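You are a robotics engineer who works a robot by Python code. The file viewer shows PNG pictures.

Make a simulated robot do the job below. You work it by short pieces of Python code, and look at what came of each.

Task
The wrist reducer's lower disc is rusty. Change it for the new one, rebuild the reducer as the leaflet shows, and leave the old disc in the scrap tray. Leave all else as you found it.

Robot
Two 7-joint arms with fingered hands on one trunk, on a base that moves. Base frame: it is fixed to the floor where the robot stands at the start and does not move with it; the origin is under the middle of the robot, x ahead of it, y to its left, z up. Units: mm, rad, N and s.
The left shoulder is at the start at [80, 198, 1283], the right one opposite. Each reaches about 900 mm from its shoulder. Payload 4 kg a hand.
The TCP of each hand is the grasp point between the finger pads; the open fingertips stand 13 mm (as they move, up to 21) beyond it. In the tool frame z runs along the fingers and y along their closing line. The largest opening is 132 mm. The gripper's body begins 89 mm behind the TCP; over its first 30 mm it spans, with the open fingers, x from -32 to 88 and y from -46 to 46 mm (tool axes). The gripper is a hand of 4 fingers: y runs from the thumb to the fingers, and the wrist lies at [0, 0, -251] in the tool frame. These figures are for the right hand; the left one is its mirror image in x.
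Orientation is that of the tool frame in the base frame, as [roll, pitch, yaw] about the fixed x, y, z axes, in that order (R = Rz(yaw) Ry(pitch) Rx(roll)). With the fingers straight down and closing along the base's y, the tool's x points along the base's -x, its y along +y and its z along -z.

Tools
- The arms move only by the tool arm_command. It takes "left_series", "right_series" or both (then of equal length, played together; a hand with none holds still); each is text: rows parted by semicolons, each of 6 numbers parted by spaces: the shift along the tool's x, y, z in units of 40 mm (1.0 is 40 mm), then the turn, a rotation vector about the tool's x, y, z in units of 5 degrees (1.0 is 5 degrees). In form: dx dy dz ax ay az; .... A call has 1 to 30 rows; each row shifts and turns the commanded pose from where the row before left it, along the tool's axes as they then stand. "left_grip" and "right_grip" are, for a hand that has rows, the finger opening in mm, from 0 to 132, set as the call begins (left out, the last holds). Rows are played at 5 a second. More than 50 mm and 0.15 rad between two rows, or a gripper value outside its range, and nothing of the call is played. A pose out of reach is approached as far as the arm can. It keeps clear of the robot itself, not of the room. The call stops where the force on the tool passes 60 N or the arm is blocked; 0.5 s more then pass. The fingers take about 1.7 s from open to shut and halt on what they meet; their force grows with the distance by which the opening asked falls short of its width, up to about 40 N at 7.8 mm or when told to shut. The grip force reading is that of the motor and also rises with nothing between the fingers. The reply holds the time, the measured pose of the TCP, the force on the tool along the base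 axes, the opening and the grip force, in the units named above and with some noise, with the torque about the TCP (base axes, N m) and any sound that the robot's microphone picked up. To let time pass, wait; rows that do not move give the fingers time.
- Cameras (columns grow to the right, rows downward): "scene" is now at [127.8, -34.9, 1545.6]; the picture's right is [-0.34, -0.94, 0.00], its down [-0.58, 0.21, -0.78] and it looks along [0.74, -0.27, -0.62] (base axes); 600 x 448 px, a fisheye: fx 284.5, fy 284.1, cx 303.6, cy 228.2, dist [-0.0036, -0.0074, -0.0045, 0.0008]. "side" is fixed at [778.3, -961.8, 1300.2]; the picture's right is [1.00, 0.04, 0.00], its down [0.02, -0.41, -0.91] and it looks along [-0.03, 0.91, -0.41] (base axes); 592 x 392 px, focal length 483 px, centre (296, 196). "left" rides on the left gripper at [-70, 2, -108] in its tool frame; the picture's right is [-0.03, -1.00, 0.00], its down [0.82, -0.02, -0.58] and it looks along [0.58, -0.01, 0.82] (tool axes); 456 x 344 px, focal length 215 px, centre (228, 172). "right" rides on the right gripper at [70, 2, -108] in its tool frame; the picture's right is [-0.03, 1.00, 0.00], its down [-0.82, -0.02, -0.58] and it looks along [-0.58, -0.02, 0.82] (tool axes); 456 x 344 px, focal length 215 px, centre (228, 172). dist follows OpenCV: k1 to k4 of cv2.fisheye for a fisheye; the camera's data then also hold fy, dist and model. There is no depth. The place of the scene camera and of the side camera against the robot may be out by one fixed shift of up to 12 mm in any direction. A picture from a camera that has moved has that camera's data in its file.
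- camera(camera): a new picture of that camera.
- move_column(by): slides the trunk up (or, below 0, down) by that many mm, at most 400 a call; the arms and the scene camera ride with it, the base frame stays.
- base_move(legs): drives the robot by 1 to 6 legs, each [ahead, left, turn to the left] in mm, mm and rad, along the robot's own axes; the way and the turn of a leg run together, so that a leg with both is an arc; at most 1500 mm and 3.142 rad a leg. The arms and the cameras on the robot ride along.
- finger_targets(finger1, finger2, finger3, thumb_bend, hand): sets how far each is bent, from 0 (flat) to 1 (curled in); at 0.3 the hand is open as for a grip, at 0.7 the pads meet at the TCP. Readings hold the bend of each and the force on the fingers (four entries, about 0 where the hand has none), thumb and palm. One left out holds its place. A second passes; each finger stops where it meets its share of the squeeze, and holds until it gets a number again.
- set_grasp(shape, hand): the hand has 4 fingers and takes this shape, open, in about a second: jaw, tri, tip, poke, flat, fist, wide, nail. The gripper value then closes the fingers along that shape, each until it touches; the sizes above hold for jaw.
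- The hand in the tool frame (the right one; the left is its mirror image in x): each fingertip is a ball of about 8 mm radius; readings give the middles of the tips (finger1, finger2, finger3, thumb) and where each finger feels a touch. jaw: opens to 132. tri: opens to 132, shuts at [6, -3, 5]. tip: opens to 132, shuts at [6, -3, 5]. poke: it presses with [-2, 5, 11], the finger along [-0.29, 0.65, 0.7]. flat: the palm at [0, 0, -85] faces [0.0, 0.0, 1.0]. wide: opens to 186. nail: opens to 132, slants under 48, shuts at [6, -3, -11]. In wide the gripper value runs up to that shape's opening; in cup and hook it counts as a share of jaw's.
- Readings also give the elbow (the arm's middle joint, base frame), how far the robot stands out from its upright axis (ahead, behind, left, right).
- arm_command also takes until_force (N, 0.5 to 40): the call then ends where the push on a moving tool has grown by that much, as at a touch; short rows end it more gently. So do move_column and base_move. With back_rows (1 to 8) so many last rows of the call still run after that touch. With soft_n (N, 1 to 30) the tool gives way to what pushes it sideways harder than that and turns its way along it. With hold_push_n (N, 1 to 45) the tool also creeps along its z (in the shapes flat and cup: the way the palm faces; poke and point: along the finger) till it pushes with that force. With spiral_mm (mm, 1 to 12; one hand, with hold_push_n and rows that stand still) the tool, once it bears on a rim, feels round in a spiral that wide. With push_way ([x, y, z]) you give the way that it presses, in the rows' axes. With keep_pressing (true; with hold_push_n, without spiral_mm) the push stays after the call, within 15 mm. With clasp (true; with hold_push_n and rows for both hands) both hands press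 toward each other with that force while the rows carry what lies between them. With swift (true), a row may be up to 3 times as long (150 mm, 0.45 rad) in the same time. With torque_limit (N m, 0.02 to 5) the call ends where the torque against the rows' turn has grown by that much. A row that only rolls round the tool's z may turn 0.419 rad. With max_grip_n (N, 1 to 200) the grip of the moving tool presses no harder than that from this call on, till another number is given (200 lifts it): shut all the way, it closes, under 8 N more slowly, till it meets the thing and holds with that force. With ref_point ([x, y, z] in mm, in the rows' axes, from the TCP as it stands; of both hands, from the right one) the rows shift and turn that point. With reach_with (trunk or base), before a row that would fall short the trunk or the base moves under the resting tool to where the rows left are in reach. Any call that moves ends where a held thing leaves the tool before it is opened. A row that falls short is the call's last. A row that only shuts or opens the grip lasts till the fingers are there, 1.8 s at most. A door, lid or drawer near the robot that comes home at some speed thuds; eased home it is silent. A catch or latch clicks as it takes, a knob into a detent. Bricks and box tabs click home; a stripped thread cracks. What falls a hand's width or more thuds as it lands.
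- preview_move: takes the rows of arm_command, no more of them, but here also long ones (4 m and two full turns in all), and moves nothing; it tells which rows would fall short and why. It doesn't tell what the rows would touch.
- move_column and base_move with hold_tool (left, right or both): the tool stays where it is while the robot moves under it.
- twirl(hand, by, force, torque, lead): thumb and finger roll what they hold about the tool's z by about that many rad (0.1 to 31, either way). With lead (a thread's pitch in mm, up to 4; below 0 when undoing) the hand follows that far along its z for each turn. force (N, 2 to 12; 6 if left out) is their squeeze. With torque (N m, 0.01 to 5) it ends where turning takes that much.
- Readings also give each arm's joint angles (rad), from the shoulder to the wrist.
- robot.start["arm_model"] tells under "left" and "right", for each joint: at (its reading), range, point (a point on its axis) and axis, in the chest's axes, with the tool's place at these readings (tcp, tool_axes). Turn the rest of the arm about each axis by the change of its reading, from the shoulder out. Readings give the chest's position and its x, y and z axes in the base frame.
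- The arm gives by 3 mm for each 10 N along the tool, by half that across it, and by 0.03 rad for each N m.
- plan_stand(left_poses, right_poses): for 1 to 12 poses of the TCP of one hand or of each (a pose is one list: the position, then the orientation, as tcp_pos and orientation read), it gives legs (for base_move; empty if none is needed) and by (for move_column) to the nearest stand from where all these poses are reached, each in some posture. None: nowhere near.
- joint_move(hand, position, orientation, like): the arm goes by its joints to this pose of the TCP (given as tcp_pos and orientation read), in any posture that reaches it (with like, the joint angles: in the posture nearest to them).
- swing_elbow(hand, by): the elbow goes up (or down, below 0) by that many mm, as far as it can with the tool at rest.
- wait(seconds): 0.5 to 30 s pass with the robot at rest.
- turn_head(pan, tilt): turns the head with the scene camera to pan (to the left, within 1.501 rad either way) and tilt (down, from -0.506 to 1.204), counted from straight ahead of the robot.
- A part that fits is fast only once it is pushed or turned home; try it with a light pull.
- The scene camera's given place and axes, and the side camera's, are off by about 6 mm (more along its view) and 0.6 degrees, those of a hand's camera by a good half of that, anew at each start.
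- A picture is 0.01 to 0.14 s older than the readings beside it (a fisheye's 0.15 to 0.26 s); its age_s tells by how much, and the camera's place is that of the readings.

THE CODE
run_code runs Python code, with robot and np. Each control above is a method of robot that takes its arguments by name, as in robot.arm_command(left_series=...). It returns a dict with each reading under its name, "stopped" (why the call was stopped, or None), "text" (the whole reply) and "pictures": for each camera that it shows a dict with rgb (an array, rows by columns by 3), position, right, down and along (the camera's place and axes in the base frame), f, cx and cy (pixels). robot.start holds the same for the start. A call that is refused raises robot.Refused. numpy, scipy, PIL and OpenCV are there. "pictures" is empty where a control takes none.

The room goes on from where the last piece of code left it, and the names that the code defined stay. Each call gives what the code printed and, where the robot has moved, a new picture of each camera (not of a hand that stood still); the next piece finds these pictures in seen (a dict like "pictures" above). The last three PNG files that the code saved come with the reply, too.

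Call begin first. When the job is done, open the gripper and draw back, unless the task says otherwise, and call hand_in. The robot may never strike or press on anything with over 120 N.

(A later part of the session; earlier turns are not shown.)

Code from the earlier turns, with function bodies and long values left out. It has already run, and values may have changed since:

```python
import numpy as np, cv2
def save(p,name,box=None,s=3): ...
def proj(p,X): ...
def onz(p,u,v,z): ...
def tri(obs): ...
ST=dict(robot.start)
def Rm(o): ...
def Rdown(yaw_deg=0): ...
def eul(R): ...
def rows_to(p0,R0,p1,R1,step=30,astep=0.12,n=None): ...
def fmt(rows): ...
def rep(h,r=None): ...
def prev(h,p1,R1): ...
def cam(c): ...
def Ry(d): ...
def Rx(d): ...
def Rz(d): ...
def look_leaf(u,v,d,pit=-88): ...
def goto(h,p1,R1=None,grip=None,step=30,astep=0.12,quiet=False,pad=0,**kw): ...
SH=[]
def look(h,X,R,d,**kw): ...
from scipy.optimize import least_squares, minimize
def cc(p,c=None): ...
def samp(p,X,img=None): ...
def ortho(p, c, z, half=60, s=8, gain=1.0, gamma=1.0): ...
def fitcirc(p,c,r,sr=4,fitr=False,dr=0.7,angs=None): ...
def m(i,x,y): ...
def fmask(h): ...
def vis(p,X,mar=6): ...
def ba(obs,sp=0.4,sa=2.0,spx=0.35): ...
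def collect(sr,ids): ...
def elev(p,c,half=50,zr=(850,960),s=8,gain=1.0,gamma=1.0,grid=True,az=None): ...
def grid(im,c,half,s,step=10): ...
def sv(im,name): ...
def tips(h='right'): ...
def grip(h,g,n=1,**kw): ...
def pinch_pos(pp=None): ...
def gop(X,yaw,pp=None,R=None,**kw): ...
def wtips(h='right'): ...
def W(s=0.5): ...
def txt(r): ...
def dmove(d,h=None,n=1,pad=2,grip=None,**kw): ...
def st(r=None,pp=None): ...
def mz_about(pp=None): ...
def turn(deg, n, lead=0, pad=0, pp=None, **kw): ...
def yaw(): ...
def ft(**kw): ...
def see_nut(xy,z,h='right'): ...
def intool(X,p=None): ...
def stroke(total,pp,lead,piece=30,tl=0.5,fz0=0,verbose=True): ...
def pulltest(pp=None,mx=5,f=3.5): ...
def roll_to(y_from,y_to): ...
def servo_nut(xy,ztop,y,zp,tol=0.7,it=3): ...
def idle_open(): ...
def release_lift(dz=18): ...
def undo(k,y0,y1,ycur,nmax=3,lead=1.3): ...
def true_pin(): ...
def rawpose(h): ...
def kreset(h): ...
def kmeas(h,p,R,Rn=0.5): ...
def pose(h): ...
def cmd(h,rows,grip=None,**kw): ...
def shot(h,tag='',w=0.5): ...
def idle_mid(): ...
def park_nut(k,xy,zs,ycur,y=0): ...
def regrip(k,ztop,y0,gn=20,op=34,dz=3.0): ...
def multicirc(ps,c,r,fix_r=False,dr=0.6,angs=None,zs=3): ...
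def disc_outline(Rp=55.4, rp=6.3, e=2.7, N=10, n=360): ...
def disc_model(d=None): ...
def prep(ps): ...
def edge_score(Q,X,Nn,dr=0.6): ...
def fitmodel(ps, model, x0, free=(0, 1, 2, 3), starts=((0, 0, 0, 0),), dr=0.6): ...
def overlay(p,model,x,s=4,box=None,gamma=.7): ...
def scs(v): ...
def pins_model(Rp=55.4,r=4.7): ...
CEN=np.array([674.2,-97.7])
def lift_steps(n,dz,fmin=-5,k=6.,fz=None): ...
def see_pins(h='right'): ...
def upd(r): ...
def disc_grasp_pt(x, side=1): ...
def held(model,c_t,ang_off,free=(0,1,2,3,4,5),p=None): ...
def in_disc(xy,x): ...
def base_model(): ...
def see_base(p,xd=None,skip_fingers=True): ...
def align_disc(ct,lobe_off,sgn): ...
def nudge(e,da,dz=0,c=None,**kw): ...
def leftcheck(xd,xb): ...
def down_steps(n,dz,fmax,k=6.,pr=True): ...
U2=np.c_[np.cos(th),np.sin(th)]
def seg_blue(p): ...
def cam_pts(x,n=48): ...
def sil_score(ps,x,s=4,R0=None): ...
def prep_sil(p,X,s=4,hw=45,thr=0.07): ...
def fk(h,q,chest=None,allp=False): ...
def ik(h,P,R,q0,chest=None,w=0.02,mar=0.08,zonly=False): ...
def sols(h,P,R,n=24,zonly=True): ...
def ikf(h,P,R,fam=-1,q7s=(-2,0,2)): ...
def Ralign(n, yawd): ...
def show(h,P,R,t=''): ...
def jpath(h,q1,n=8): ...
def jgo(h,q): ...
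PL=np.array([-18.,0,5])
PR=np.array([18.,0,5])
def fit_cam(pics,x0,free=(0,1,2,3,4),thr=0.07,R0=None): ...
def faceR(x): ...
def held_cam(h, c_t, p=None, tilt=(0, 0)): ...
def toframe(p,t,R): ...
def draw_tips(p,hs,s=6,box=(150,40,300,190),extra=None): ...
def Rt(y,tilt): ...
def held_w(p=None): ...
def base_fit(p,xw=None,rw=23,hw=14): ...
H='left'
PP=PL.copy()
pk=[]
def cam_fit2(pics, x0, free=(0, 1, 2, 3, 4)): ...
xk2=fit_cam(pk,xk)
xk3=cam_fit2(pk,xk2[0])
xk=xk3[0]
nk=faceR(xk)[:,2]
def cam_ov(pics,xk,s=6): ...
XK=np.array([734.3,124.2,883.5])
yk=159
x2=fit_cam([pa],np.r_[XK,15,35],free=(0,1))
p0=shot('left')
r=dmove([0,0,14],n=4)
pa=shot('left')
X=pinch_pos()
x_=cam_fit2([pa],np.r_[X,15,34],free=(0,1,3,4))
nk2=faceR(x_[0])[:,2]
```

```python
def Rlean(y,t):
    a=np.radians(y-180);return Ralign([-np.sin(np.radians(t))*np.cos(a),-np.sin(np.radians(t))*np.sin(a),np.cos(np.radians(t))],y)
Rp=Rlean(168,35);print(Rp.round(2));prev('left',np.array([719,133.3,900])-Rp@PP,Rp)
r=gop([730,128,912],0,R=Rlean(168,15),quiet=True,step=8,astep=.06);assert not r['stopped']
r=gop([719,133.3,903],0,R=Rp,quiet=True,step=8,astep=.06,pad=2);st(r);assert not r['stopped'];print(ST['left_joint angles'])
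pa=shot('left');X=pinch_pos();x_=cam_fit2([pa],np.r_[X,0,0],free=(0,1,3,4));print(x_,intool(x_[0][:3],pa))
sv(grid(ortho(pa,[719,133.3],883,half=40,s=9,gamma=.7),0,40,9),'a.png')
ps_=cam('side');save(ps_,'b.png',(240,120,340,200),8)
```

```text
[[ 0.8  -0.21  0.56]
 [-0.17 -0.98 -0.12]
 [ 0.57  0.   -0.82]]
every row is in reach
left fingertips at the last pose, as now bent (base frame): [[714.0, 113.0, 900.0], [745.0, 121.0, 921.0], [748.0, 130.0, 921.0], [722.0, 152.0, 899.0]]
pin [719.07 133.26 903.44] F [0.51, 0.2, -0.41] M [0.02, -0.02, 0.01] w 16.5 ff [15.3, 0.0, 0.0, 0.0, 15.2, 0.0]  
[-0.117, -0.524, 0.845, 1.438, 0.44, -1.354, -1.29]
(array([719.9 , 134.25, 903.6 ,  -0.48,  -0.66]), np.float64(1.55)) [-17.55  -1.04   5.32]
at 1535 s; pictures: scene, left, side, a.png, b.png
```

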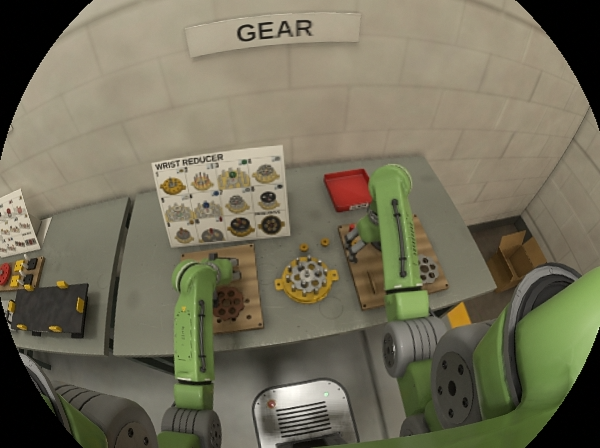

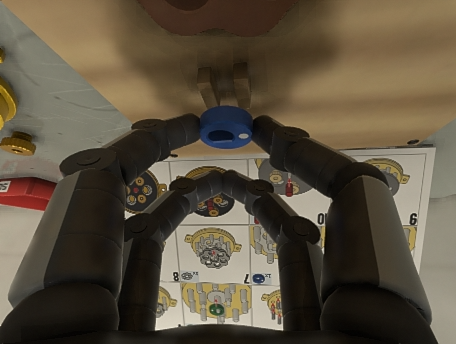

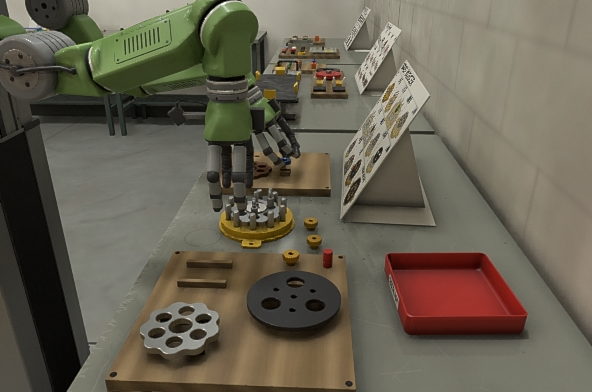

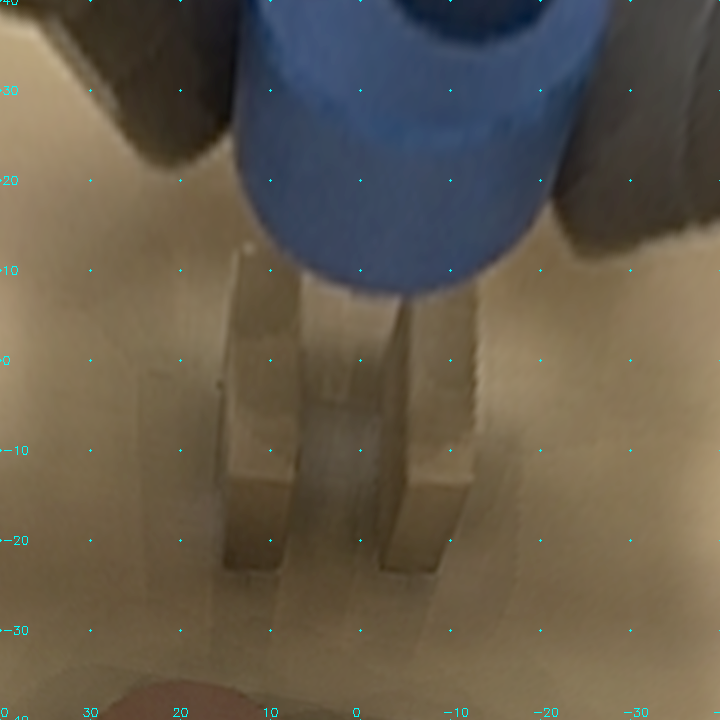

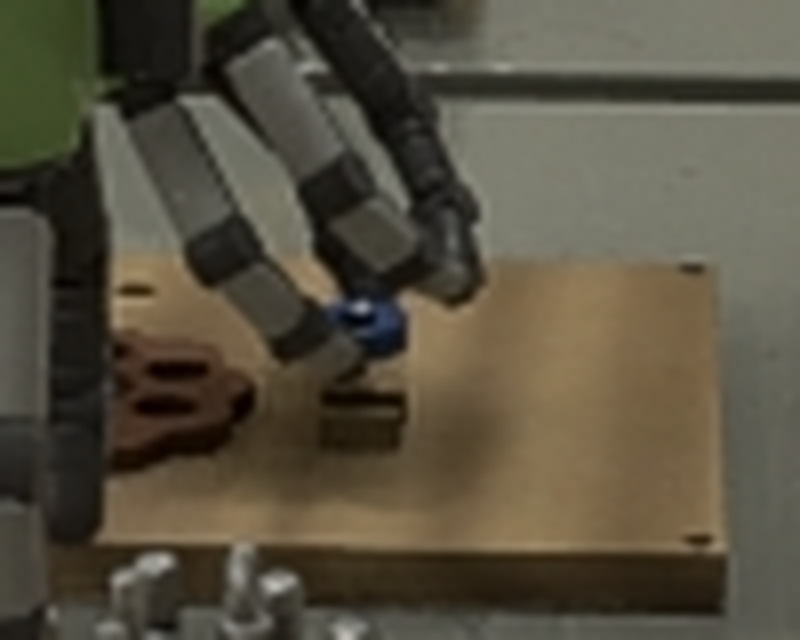

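```python
r=dmove([-0.8,0.2,-10],n=4,until_force=3);st(r)
r=down_steps(10,0.9,1.3)
assert ST['left_mean force'][2]>1.3
r=dmove([0,0,0.5]);st(r)
r=grip(H,46,n=8);st(r)
r=dmove(-Rp[:,2]*10+[0,0,18],n=5,pad=0)
pv=[]
for P_,y in (([700,133,915],180),([750,133,912],180),([719,133,912],198)):
    r=gop(P_,y,quiet=True,pad=1,astep=.08);pv.append(shot('left'))
xcam,s=multicirc(pv,[719,134,893],14.8);print(xcam,s)
def dot_of(p,c,z):
    best=None
    for a in np.arange(0,360,10):
        d=np.array([np.cos(np.radians(a)),np.sin(np.radians(a))]);X=np.r_[c[:2]+9.5*d,z];u,v=proj(cc(p),X)[0].astype(int);b=p['rgb'][v-1:v+2,u-1:u+2,0].mean()
        if best is None or b>best[0]:best=(b,X)
    d,_,s=fitcirc(p,best[1],3.0,sr=1.5,dr=0.5);return d,np.degrees(np.arctan2(d[1]-c[1],d[0]-c[0])),np.linalg.norm(d[:2]-c[:2])
for p in pv:
    c,_,s=fitcirc(p,xcam[:3],xcam[3],sr=1.5);print(c,dot_of(p,c,xcam[2]))
sv(np.hstack([grid(ortho(p,xcam[:2],xcam[2],half=25,s=9,gamma=.6),0,25,9) for p in pv]),'b.png')
```

```text
pin [718.22 133.73 893.45] F [0.25, -0.35, -0.54] M [-0.02, 0.01, 0.0] w 16.5 ff [15.2, 0.0, 0.0, 0.1, 15.2, 0.0]  
pin [717.87 133.68 892.46] F [0.26, 0.28, -0.72] M [-0.03, -0.03, 0.05] w 16.5 ff [15.1, 0.1, 0.1, 0.0, 15.2, 0.0]  
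pin [717.59 133.42 891.36] F [-0.26, -0.29, -0.41] M [-0.03, -0.02, 0.0] w 16.5 ff [15.2, 0.0, 0.0, 0.1, 15.2, 0.1]  
pin [717.67 133.55 890.48] F [0.33, -0.37, -0.77] M [0.03, -0.01, 0.0] w 16.5 ff [15.2, 0.0, 0.0, 0.0, 15.2, 0.0]  
pin [717.67 133.55 889.58] F [-0.01, 0.33, -0.81] M [0.01, 0.01, -0.01] w 16.5 ff [15.2, 0.0, 0.0, 0.0, 15.1, 0.0]  
pin [717.62 133.64 888.95] F [-0.02, -0.24, -0.47] M [-0.01, 0.02, 0.01] w 16.5 ff [15.2, 0.0, 0.0, 0.0, 15.2, 0.1]  
pin [717.44 133.53 888.25] F [0.12, -0.42, -0.59] M [-0.02, -0.02, -0.01] w 16.5 ff [15.2, 0.1, 0.0, 0.0, 15.2, 0.1]  
pin [717.32 133.64 887.37] F [-0.19, -0.42, -0.55] M [0.0, 0.01, 0.01] w 16.5 ff [15.1, 0.0, 0.1, 0.0, 15.1, 0.0]  
pin [717.32 133.64 886.47] F [0.68, -0.14, 0.89] M [-0.02, 0.02, 0.0] w 16.5 ff [15.0, 0.1, 0.0, 0.1, 15.0, 0.0]  
pin [717.32 133.64 885.57] F [-0.25, 0.41, 3.34] M [0.02, 0.07, 0.01] w 16.5 ff [15.3, 0.0, 0.0, 0.0, 15.3, 0.0]  
pin [717.32 133.64 886.07] F [0.16, -0.2, 2.81] M [0.0, 0.03, -0.02] w 16.5 ff [15.3, 0.1, 0.0, 0.0, 15.3, 0.0]  
pin [717.77 133.22 886.13] F [0.03, 0.0, 0.51] M [0.01, -0.03, 0.01] w 46.9 ff [0.1, 0.1, 0.0, 0.0, 0.1, 0.0]  
[718.51 134.98 893.36  14.93] 1.49
[718.66 134.71 893.36] (array([719.06, 144.36, 893.36]), np.float64(87.64821117888525), np.float64(9.660199899969149))
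[718.56 135.29 893.36] (array([719.04, 144.92, 893.36]), np.float64(87.14718712149008), np.float64(9.641951893814015))
[718.38 134.68 893.36] (array([718.96, 144.48, 893.36]), np.float64(86.56296157764046), np.float64(9.817775820634557))
at 1555 s; pictures: scene, left, side, b.png
```

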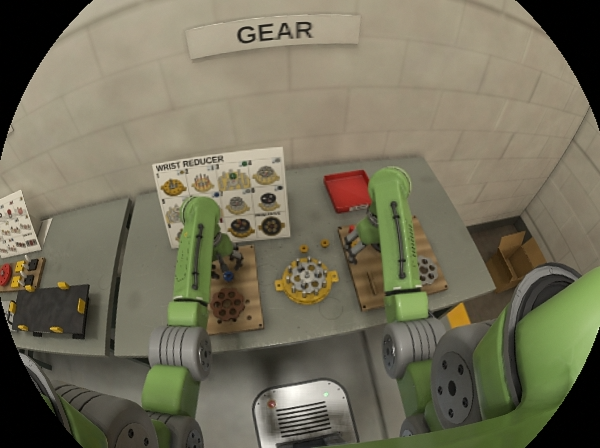

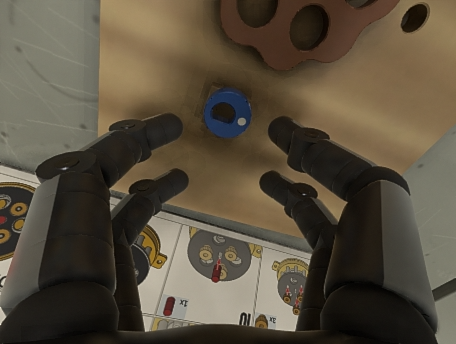

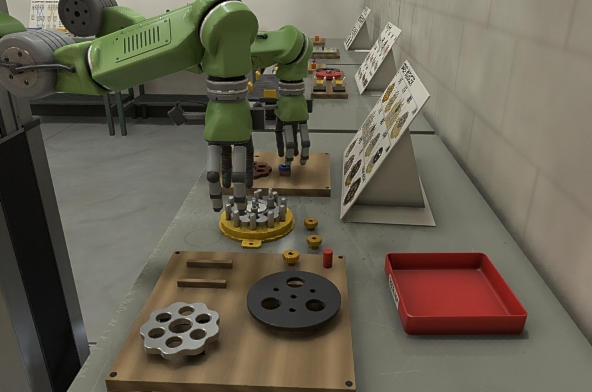

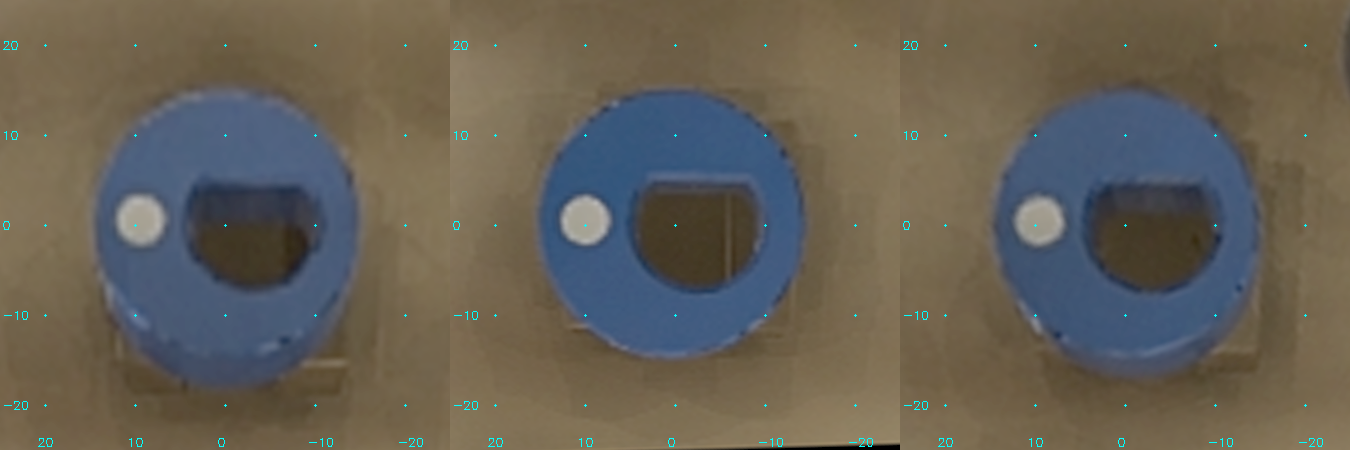

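```python
yk=207.5
r=gop([718.5,134.9,902],yk,grip=42,quiet=True,pad=4)
r=gop([718.5,134.9,889.6],yk,step=2,quiet=True,pad=2,until_force=3);st(r)
for i in range(2):
    p_=shot('left');c,_,s=fitcirc(p_,xcam[:3],14.9,sr=2);ct=intool(c,p_);print(c,ct)
    e=(p_['R']@(ct-[-18.2,-0.8,0]))[:2]
    if np.abs(e).max()>0.6 and i==0: r=dmove([e[0],e[1],0]);st(r)
    else: break
r=grip(H,0,n=8,max_grip_n=17);st(r);print(tips('left'),[l for l in r['text'].split('\n') if 'touch' in l])
p0=shot('left');c,_,s=fitcirc(p0,xcam[:3],14.9,sr=2);CT=intool(c,p0);d0=dot_of(p0,c,xcam[2]);print('CT',CT,d0,yaw())
r=dmove([0,0,2.5],n=1,pad=2);st(r)
r=idle_open();r=W(1);st(r);print(tips('left'),[l for l in r['text'].split('\n') if 'touch' in l])
r=dmove([0,0,8],n=2,pad=2);st(r)
p1=shot('left');X=p1['tcp']+p1['R']@CT;c,_,s=fitcirc(p1,X,14.9,sr=2);print(intool(c,p1),dot_of(p1,c,c[2]),yaw())
print(cam_fit2([p1],np.r_[c-[0,0,4.7],0,0],free=(0,1,3,4)))
sv(np.hstack([draw_tips(p,[],s=6,box=(165,70,285,180)) for p in (p0,p1)]),'a.png')
```

```text
pin [718.1  134.63 889.84] F [0.25, 0.12, -0.24] M [0.03, 0.0, 0.03] w 40.5 ff [0.1, 0.0, 0.0, 0.1, 0.1, 0.0]  
[718.32 134.99 893.36] [-17.62   0.02   1.84]
pin [718.84 134.25 890.07] F [0.22, 0.01, 0.02] M [0.01, 0.0, 0.01] w 40.5 ff [0.0, 0.0, 0.0, 0.0, 0.1, 0.0]  
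[718.41 134.7  893.36] [-18.2   -0.61   1.53]
pin [718.86 134.26 889.89] F [0.16, 0.07, -0.07] M [0.0, -0.03, 0.01] w 15.9 ff [14.3, 0.1, 0.1, 0.0, 14.4, 0.0]  
[[-18.   21.3   4.1]
 [ 18.    5.9   4.6]
 [ 17.5  -3.6   5.5]
 [-17.9 -19.    4.3]] ['left_touch: [[-17.9, 16.2, 5.7], -, -, [-18.2, -13.3, 4.8]]']
CT [-17.73   0.43   1.53] (array([719.89, 143.71, 893.36]), np.float64(86.5478098639524), np.float64(9.733440591335881)) -152.427050216994
pin [718.78 134.26 892.76] F [-0.06, 0.11, -0.42] M [-0.01, 0.02, 0.03] w 15.9 ff [14.7, 0.1, 0.0, 0.0, 14.7, 0.0]  
pin [718.78 134.26 892.76] F [0.09, -0.04, -0.71] M [0.02, -0.01, 0.01] w 24.8 ff [15.4, 0.1, 0.0, 0.0, 15.5, 0.0]  
[[-18.   21.3   4.1]
 [ 18.4  84.3   0.1]
 [ 19.1 -79.9   2.8]
 [-17.7 -18.1   5.4]] ['left_touch: [[-17.4, 16.6, 5.1], -, -, [-18.7, -13.9, 4.9]]']
pin [718.67 134.37 900.75] F [-0.68, 0.19, -0.37] M [-0.01, 0.03, 0.01] w 24.8 ff [15.4, 0.0, 0.1, 0.0, 15.5, 0.1]  
[-17.88   0.77   1.53] (array([719.85, 143.77, 904.24]), np.float64(86.07506595130064), np.float64(10.010235174743983)) -152.403266323254
(array([719.17, 134.01, 899.54,   3.03,  -0.37]), np.float64(1.4))
at 1571 s; pictures: scene, left, side, a.png
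```

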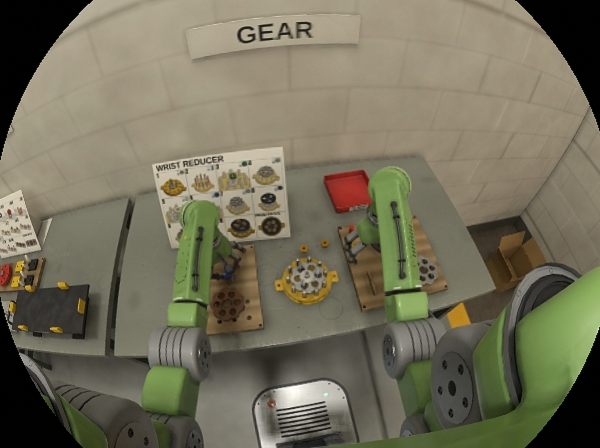

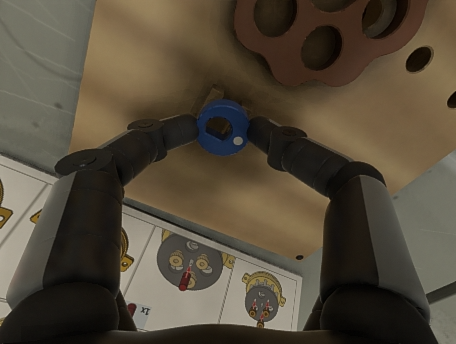

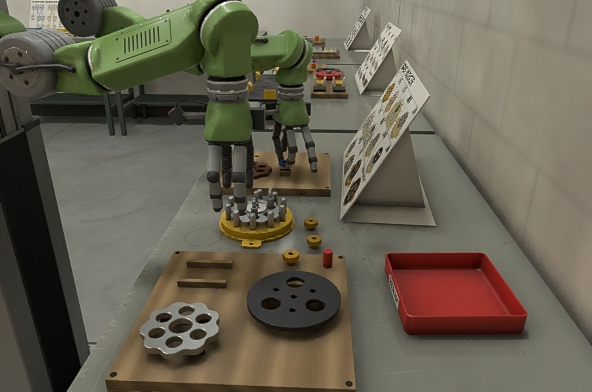

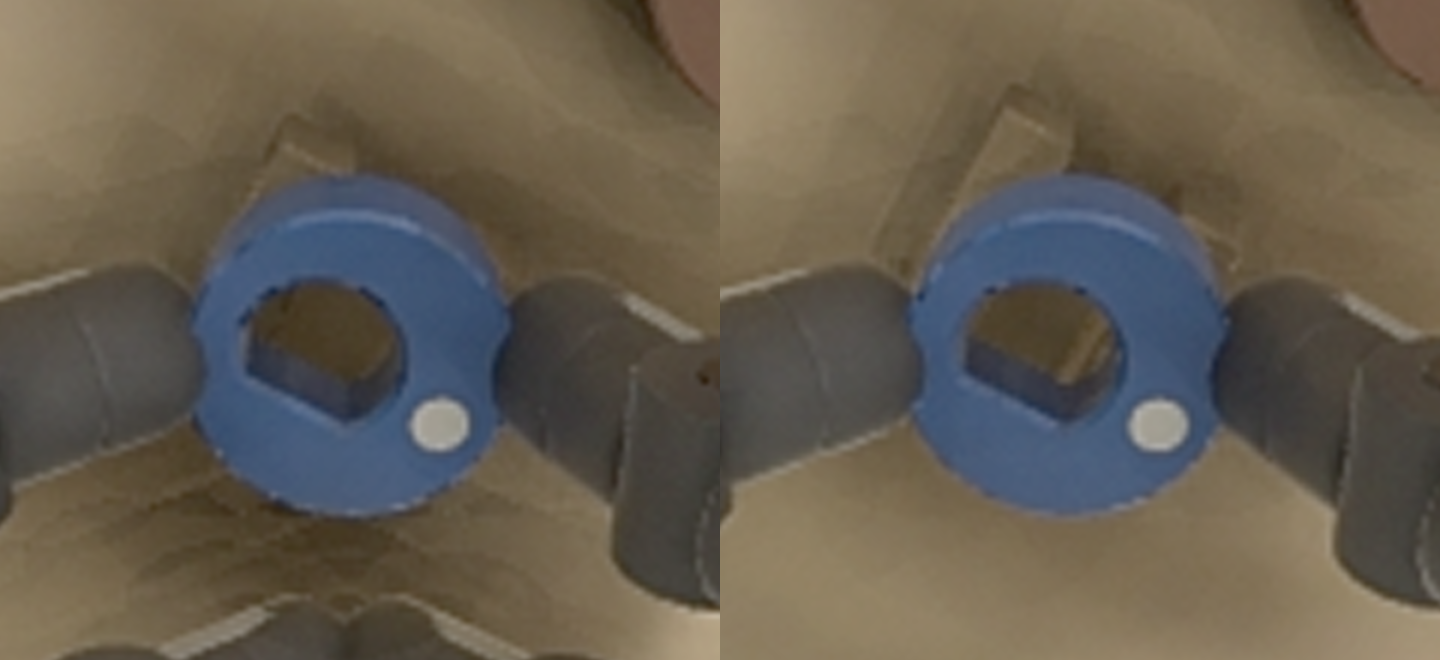

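```python
CT=intool(c,p1)
def cam_model(rh=7.0,fl=4.8):
    P=[];N=[]
    for u in U2[::2]:
        P.append(u*14.9);N.append(u)
    for u in U2:
        q=u*rh
        if -q[1]<fl-0.5: P.append(q+[-2.7,0]);N.append(u)
    for t in np.linspace(-4,4,25): P.append([-2.7+t,-fl]);N.append([0,1])
    for u in U2[::3]: P.append(u*2.8+[9.7,0]);N.append(u)
    return np.array(P),np.array(N,float)
KM=cam_model()
for p in pv: print(fitmodel([p],KM,[*xcam[:3],87],free=(0,1,3),dr=.5))
xq,s=fitmodel([p1],KM,[*c,87],free=(0,1,3),dr=.5);print(xq,s,yaw())
im1=overlay(p1,KM,xq,s=7)
G=[p for p in SH if p['h']=='right' and abs(p['tcp'][2]-956)<3 and abs(p['tcp'][1]+103)<3][-1:]+[p for p in SH if p['h']=='right' and np.linalg.norm(p['tcp'][:2]-CEN)<60 and p['tcp'][2]<1000][-14:-10]
ims=[]
for p in G:
    cg,_,s=fitcirc(p,[674,-100.4,886],15,sr=2);print(p['tcp'].round(),cg,s,dot_of(p,cg,886))
    ims.append(grid(ortho(p,CEN,886,half=25,s=7,gamma=.7),0,25,7))
sv(np.hstack(ims),'a.png');sv(im1,'b.png')
```

```text
(array([718.42, 134.71, 893.36,  86.34,   0.  ,   0.  ]), np.float64(1.63))
(array([718.55, 135.28, 893.36,  87.3 ,   0.  ,   0.  ]), np.float64(1.88))
(array([718.3 , 134.77, 893.36,  86.51,   0.  ,   0.  ]), np.float64(1.65))
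[719.25 133.96 904.24  86.81   0.     0.  ] 1.68 -152.403266323254
[ 673. -101.  955.] [ 675.12 -100.3   886.  ] 0.9392700792056975 (array([664.35, -94.34, 886.  ]), np.float64(151.0587840799843), np.float64(12.308580425392055))
[ 673. -102.  924.] [675.24 -98.3  886.  ] 1.0591211853042048 (array([665.13, -96.05, 886.  ]), np.float64(167.45420184821253), np.float64(10.355052562004863))
[ 673. -102.  922.] [675.65 -98.76 886.  ] 1.0195726499255926 (array([668.09, -93.76, 886.  ]), np.float64(146.54073877564727), np.float64(9.062155915988308))
[ 673. -103.  907.] [ 673.53 -100.05  886.  ] 1.1944609418357146 (array([663.81, -98.13, 886.  ]), np.float64(168.84852030712756), np.float64(9.89997578617874))
[ 674. -104.  890.] [ 673.43 -101.3   886.  ] 1.4353385401399097 (array([ 674.56, -110.99,  886.  ]), np.float64(-83.3907037449431), np.float64(9.755372414752866))
at 1571 s; pictures: a.png, b.png
```

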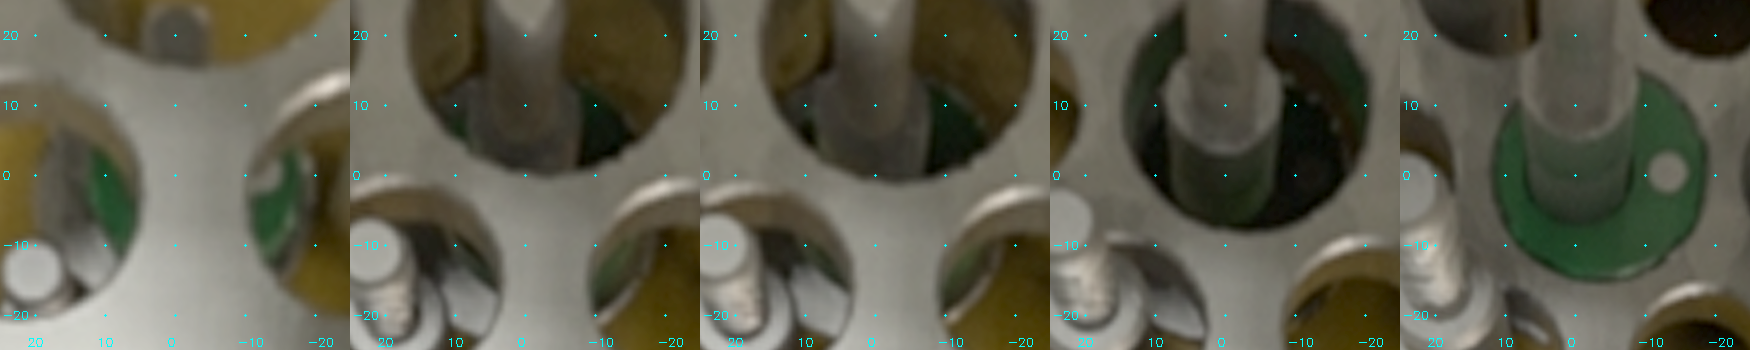

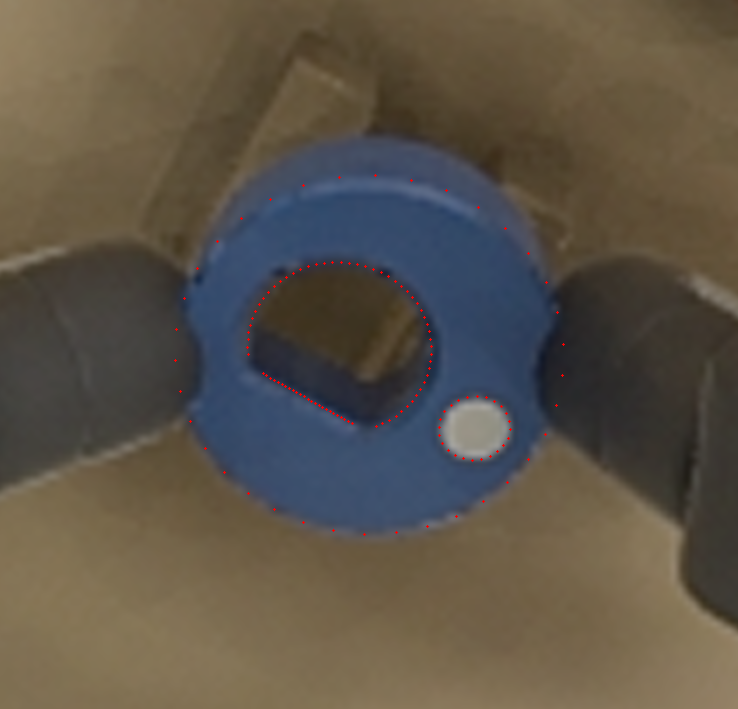

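```python
r=dmove([0,0,45],h='left',n=3,pad=0)
pv=[]
for P_,y in (([700,-125,948],-90),([690,-95,948],-135)):
    goto('right',np.array(P_)-Rdown(y)@PR,Rdown(y),quiet=True,pad=2,grip=100);pv.append(shot('right'));pv.append(shot('right'))
sv(np.hstack([grid(ortho(p,CEN,902,half=14,s=15,gamma=.8),0,14,15,5) for p in pv]),'a.png')
sv(np.hstack([elev(p,CEN,half=16,zr=(880,935),s=12,gamma=.8) for p in pv[::2]]),'b.png')
```

```text
at 1579 s; pictures: scene, right, left, side, a.png, b.png
```

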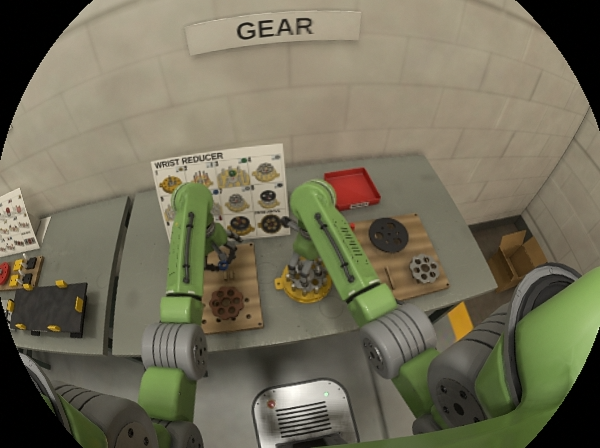

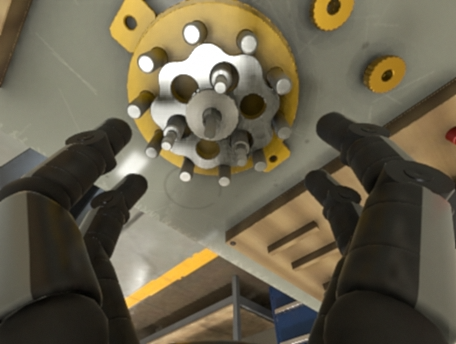

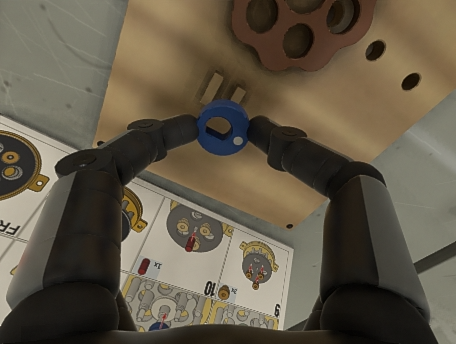

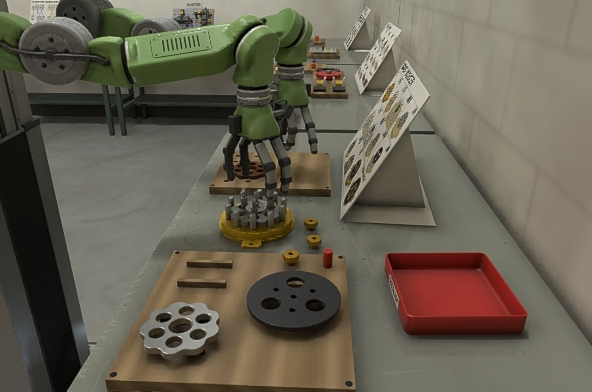

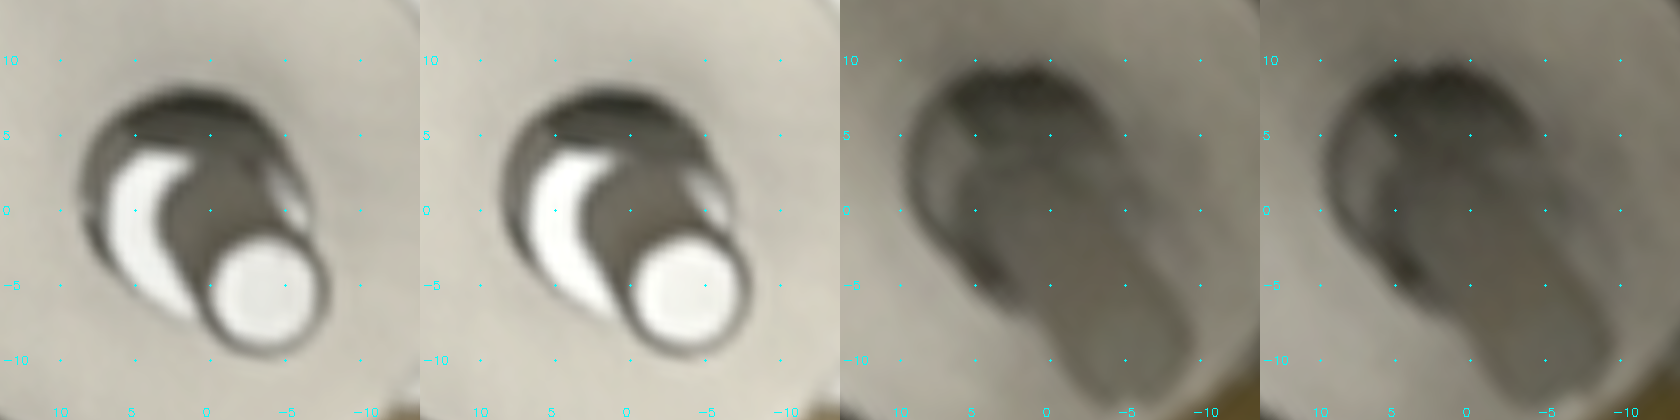

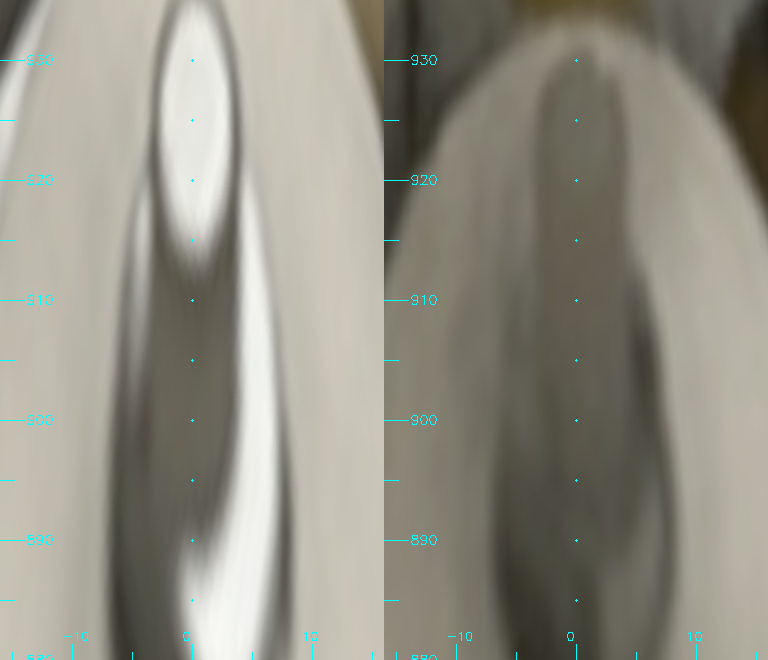

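```python
goto('right',[690,-130,1000],Rdown(-90),quiet=True);goto('right',[650,-340,1010],Rdown(-30),quiet=True)
DOT_OFF=86.8-207.6
yc=88.5-DOT_OFF
HT=CT+Rdown(207.6).T@(-2.7*np.array([np.cos(np.radians(86.8)),np.sin(np.radians(86.8)),0]));print(HT,yc)
r=gop([700,20,960],yc,pp=HT,quiet=True,step=20);assert not r['stopped']
r=gop([*CEN,946],yc,pp=HT,quiet=True,step=15,pad=2);st(r);assert not r['stopped']
def cam_align():
    p=shot('left');X=p['tcp']+p['R']@CT;xq,s=fitmodel([p],KM,[*X,yaw()+DOT_OFF],free=(0,1,3),dr=.5)
    hole=xq[:2]-2.7*np.array([np.cos(np.radians(xq[3])),np.sin(np.radians(xq[3]))])
    xb,sb,M=base_fit(p,xq,rw=17);print('cam',xq[:4],s,'hole',hole,'base',xb[:4],sb,len(M[0]),'err',xb[:2]-hole)
    return xb[:2]-hole,p,xq,xb,M
e,pa,xq,xb,M=cam_align()
sv(overlay(pa,M,xb,s=4,box=(110,0,350,220)),'a.png')
```

```text
[-19.26   3.09   1.53] 209.3
pin [673.69 -95.57 942.73] F [0.19, -0.02, -0.69] M [-0.02, 0.0, 0.02] w 24.8 ff [15.3, 0.0, 0.0, 0.0, 15.3, 0.0]  
cam [ 674.26  -96.19  946.45 -271.57] 1.63 hole [674.18 -98.89] base [673.19 -95.57 905.2  -91.01] 1.63 248 err [-0.99  3.33]
at 1588 s; pictures: scene, right, left, side, a.png
```

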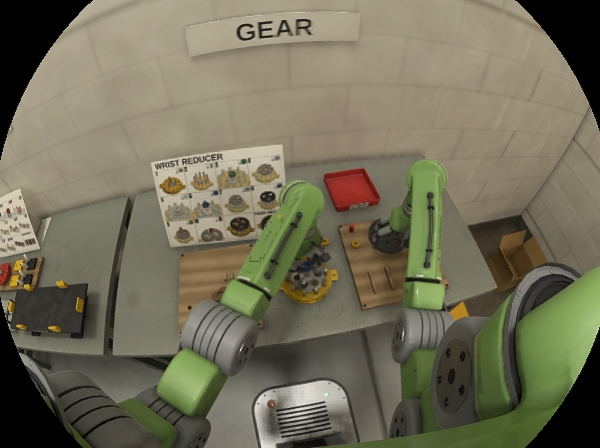

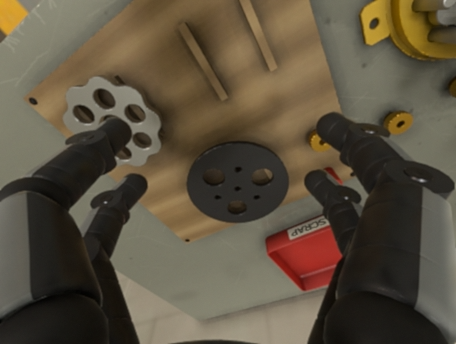

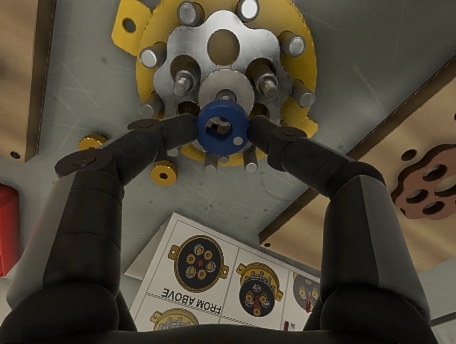

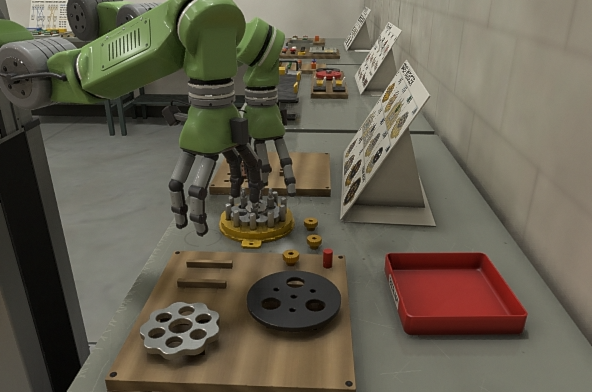

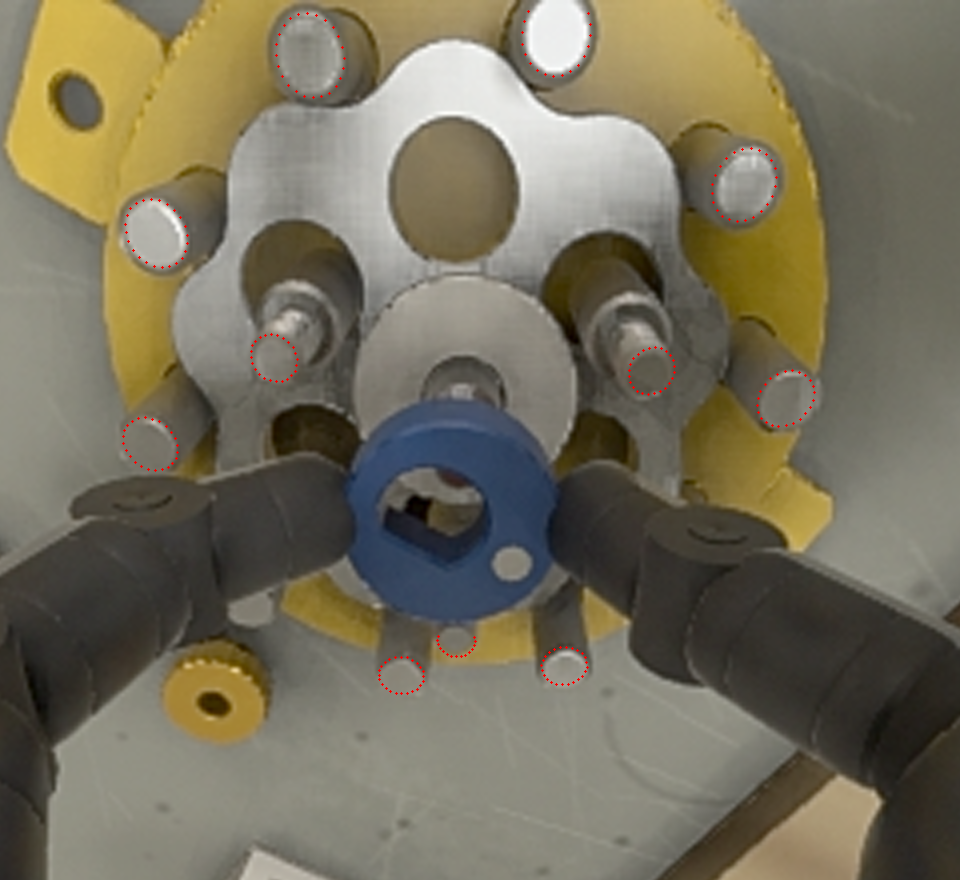

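```python
r=dmove([e[0],e[1],-(xq[2]-940)],n=3,until_force=2.5);st(r)
e,pa,xq,xb,M=cam_align()
if np.abs(e).max()>0.4:
    r=dmove([e[0],e[1],0]);e,pa,xq,xb,M=cam_align()
assert np.abs(e).max()<1.0
r=down_steps(6,2.0,1.2,k=4.)
e,pa,xq,xb,M=cam_align()
sv(grid(ortho(pa,xb[:2],927,half=32,s=13,gamma=.7),0,32,13,5),'a.png')
```

```text
pin [672.8  -92.41 936.43] F [0.31, 0.31, -0.54] M [-0.01, -0.02, 0.0] w 24.8 ff [15.3, 0.0, 0.0, 0.0, 15.2, 0.0]  
cam [ 673.42  -93.07  939.67 -271.51] 1.65 hole [673.35 -95.77] base [673.32 -96.23 905.2  -91.01] 1.59 250 err [-0.04 -0.47]
cam [ 673.39  -93.52  939.67 -271.53] 1.64 hole [673.32 -96.22] base [673.33 -96.73 905.2  -91.04] 1.58 252 err [ 0.01 -0.51]
pin [672.52 -92.83 933.94] F [0.52, 0.34, -0.65] M [-0.01, 0.02, -0.02] w 24.8 ff [15.2, 0.1, 0.1, 0.0, 15.4, 0.0]  
pin [672.82 -92.64 932.09] F [0.35, 0.52, -0.17] M [-0.01, -0.01, 0.0] w 24.8 ff [15.3, 0.0, 0.0, 0.0, 15.3, 0.1]  
pin [672.77 -92.55 930.02] F [0.01, -0.53, -0.72] M [0.0, -0.05, -0.01] w 24.8 ff [15.4, 0.1, 0.0, 0.0, 15.4, 0.0]  
pin [672.63 -92.59 927.78] F [0.33, -0.11, -0.03] M [-0.01, -0.03, 0.03] w 24.8 ff [15.6, 0.0, 0.0, 0.0, 15.2, 0.0]  
pin [672.75 -92.39 925.59] F [0.33, 0.14, -0.53] M [0.0, -0.02, 0.0] w 24.8 ff [15.5, 0.0, 0.1, 0.0, 15.3, 0.0]  
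pin [672.79 -92.55 923.49] F [0.13, -0.09, -0.48] M [0.03, -0.01, 0.02] w 24.8 ff [15.5, 0.0, 0.1, 0.0, 15.3, 0.0]  
cam [ 673.58  -92.98  927.07 -271.39] 1.67 hole [673.52 -95.68] base [673.38 -96.44 905.2  -91.03] 1.64 241 err [-0.14 -0.76]
at 1596 s; pictures: scene, left, side, a.png
```

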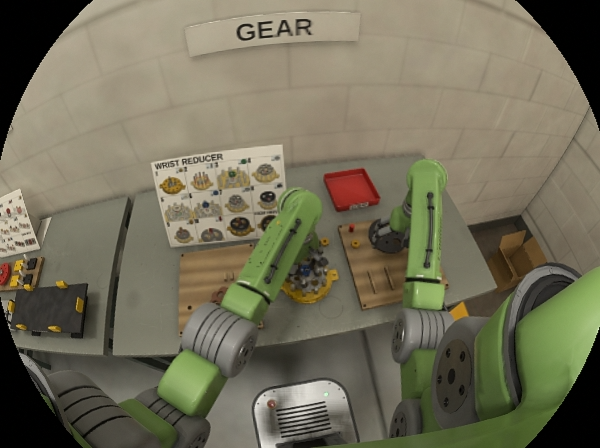

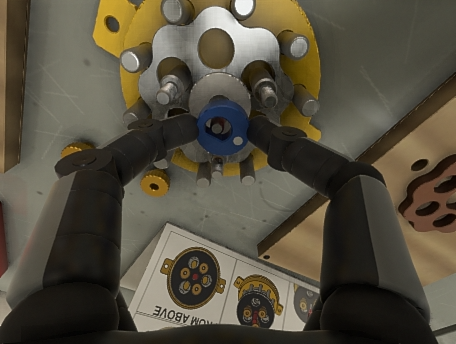

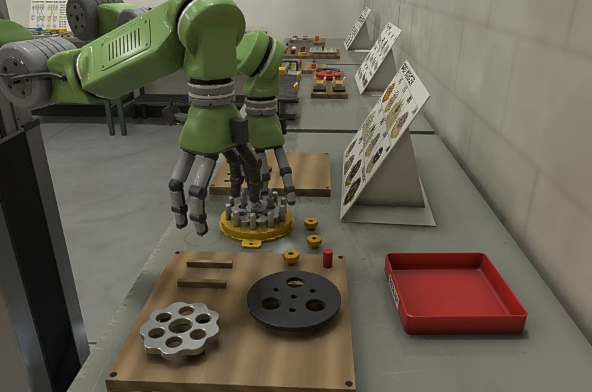

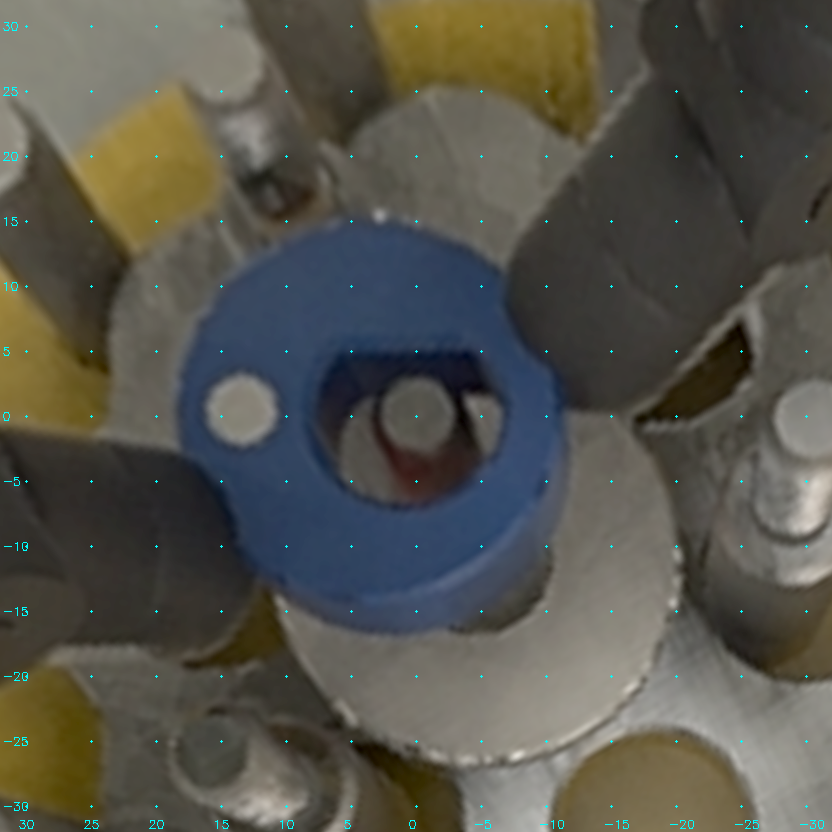

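```python
r=dmove([e[0],e[1],-2]);st(r)
r=down_steps(5,2.0,1.2,k=4.)
e,pa,xq,xb,M=cam_align()
if np.abs(e).max()>0.35:
    r=dmove([e[0]*.8,e[1]*.8,0]);st(r)
r=down_steps(14,1.0,1.6,k=4.)
print([l for l in r['text'].split('\n') if 'touch' in l])
e,pa,xq,xb,M=cam_align()
save(pa,'a.png',(128,30,328,210),5)
```

```text
pin [672.9  -93.29 921.88] F [0.95, -0.33, 0.24] M [-0.02, 0.01, 0.02] w 24.8 ff [15.6, 0.0, 0.0, 0.0, 15.3, 0.1]  
pin [673.11 -93.28 919.87] F [0.13, -0.26, -0.39] M [0.01, 0.01, 0.01] w 24.8 ff [15.5, 0.0, 0.0, 0.1, 15.4, 0.1]  
pin [672.89 -93.41 917.79] F [1.43, -0.53, -0.72] M [0.02, -0.01, -0.04] w 24.8 ff [15.5, 0.1, 0.1, 0.0, 15.4, 0.0]  
pin [673.4  -93.59 915.76] F [0.34, 0.01, -0.6] M [0.02, -0.01, -0.03] w 24.8 ff [15.5, 0.0, 0.0, 0.0, 15.6, 0.0]  
pin [673.51 -93.66 914.  ] F [-0.05, 0.21, -0.25] M [0.02, -0.01, -0.01] w 24.8 ff [15.5, 0.0, 0.0, 0.1, 15.5, 0.0]  
pin [673.56 -93.8  911.92] F [-0.32, 0.13, -0.28] M [0.02, -0.02, -0.01] w 24.8 ff [15.5, 0.1, 0.0, 0.0, 15.4, 0.0]  
cam [ 673.92  -93.86  915.46 -273.44] 1.43 hole [673.76 -96.56] base [673.8  -97.37 905.2  -91.06] 1.64 249 err [ 0.04 -0.81]
pin [673.6  -94.25 911.98] F [-0.18, 0.17, -0.45] M [0.0, -0.01, 0.01] w 24.8 ff [15.5, 0.0, 0.0, 0.0, 15.5, 0.1]  
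pin [673.52 -94.26 910.88] F [-0.45, 0.07, -0.44] M [0.01, 0.02, -0.01] w 24.8 ff [15.5, 0.0, 0.0, 0.0, 15.5, 0.0]  
pin [673.52 -94.4  909.96] F [-0.09, -0.37, -0.12] M [-0.01, -0.02, 0.02] w 24.8 ff [15.5, 0.0, 0.1, 0.0, 15.5, 0.0]  
pin [673.52 -94.37 909.03] F [-0.25, 0.3, -0.12] M [-0.02, -0.03, 0.01] w 24.8 ff [15.5, 0.1, 0.0, 0.0, 15.5, 0.0]  
pin [673.44 -94.37 908.06] F [0.17, 0.02, -0.17] M [0.01, -0.01, 0.0] w 24.8 ff [15.4, 0.0, 0.1, 0.1, 15.7, 0.0]  
pin [673.54 -94.2  907.  ] F [0.29, 0.53, -0.34] M [-0.02, 0.0, 0.01] w 24.8 ff [15.2, 0.0, 0.1, 0.0, 15.7, 0.0]  
pin [673.62 -94.3  906.02] F [-0.21, 0.02, -0.36] M [0.01, -0.01, 0.0] w 24.8 ff [15.4, 0.0, 0.0, 0.0, 15.5, 0.0]  
pin [673.65 -94.34 905.06] F [-0.16, 0.14, -0.42] M [0.02, -0.01, 0.02] w 24.8 ff [15.3, 0.0, 0.0, 0.0, 15.5, 0.0]  
pin [673.58 -94.23 903.98] F [-0.87, 1.15, 0.28] M [0.05, -0.01, -0.03] w 24.8 ff [14.6, 0.0, 0.0, 0.1, 16.0, 0.1]  
pin [673.41 -93.87 903.08] F [0.11, 0.66, -0.13] M [0.02, 0.03, 0.03] w 24.7 ff [15.3, 0.0, 0.0, 0.0, 15.1, 0.0]  
pin [673.5  -93.82 901.88] F [-0.06, -0.18, -0.54] M [0.03, -0.03, 0.03] w 24.7 ff [15.2, 0.1, 0.1, 0.0, 15.3, 0.0]  
pin [673.6  -93.81 900.85] F [-0.48, -0.32, -0.34] M [0.01, -0.01, 0.0] w 24.7 ff [15.3, 0.1, 0.0, 0.0, 15.2, 0.0]  
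pin [673.78 -93.5  900.38] F [0.47, -0.57, 0.05] M [0.0, -0.01, 0.04] w 24.6 ff [15.7, 0.0, 0.0, 0.0, 14.9, 0.0]  
pin [673.9  -93.62 899.79] F [0.8, 0.36, 1.24] M [-0.03, -0.02, 0.04] w 24.6 ff [17.6, 0.0, 0.0, 0.1, 15.9, 0.0]  
pin [673.76 -93.88 898.83] F [1.36, 0.04, 3.3] M [-0.07, -0.01, 0.02] w 24.6 ff [19.7, 0.0, 0.0, 0.0, 16.0, 0.1]  
['left_touch: [[-17.8, 16.7, 5.7], -, -, [-18.1, -14.1, 5.0]]']
cam [ 674.81  -93.93  902.48 -268.96] 1.66 hole [674.86 -96.63] base [673.72 -97.17 905.2  -91.2 ] 1.61 227 err [-1.13 -0.54]
at 1612 s; pictures: scene, left, side, a.png
```

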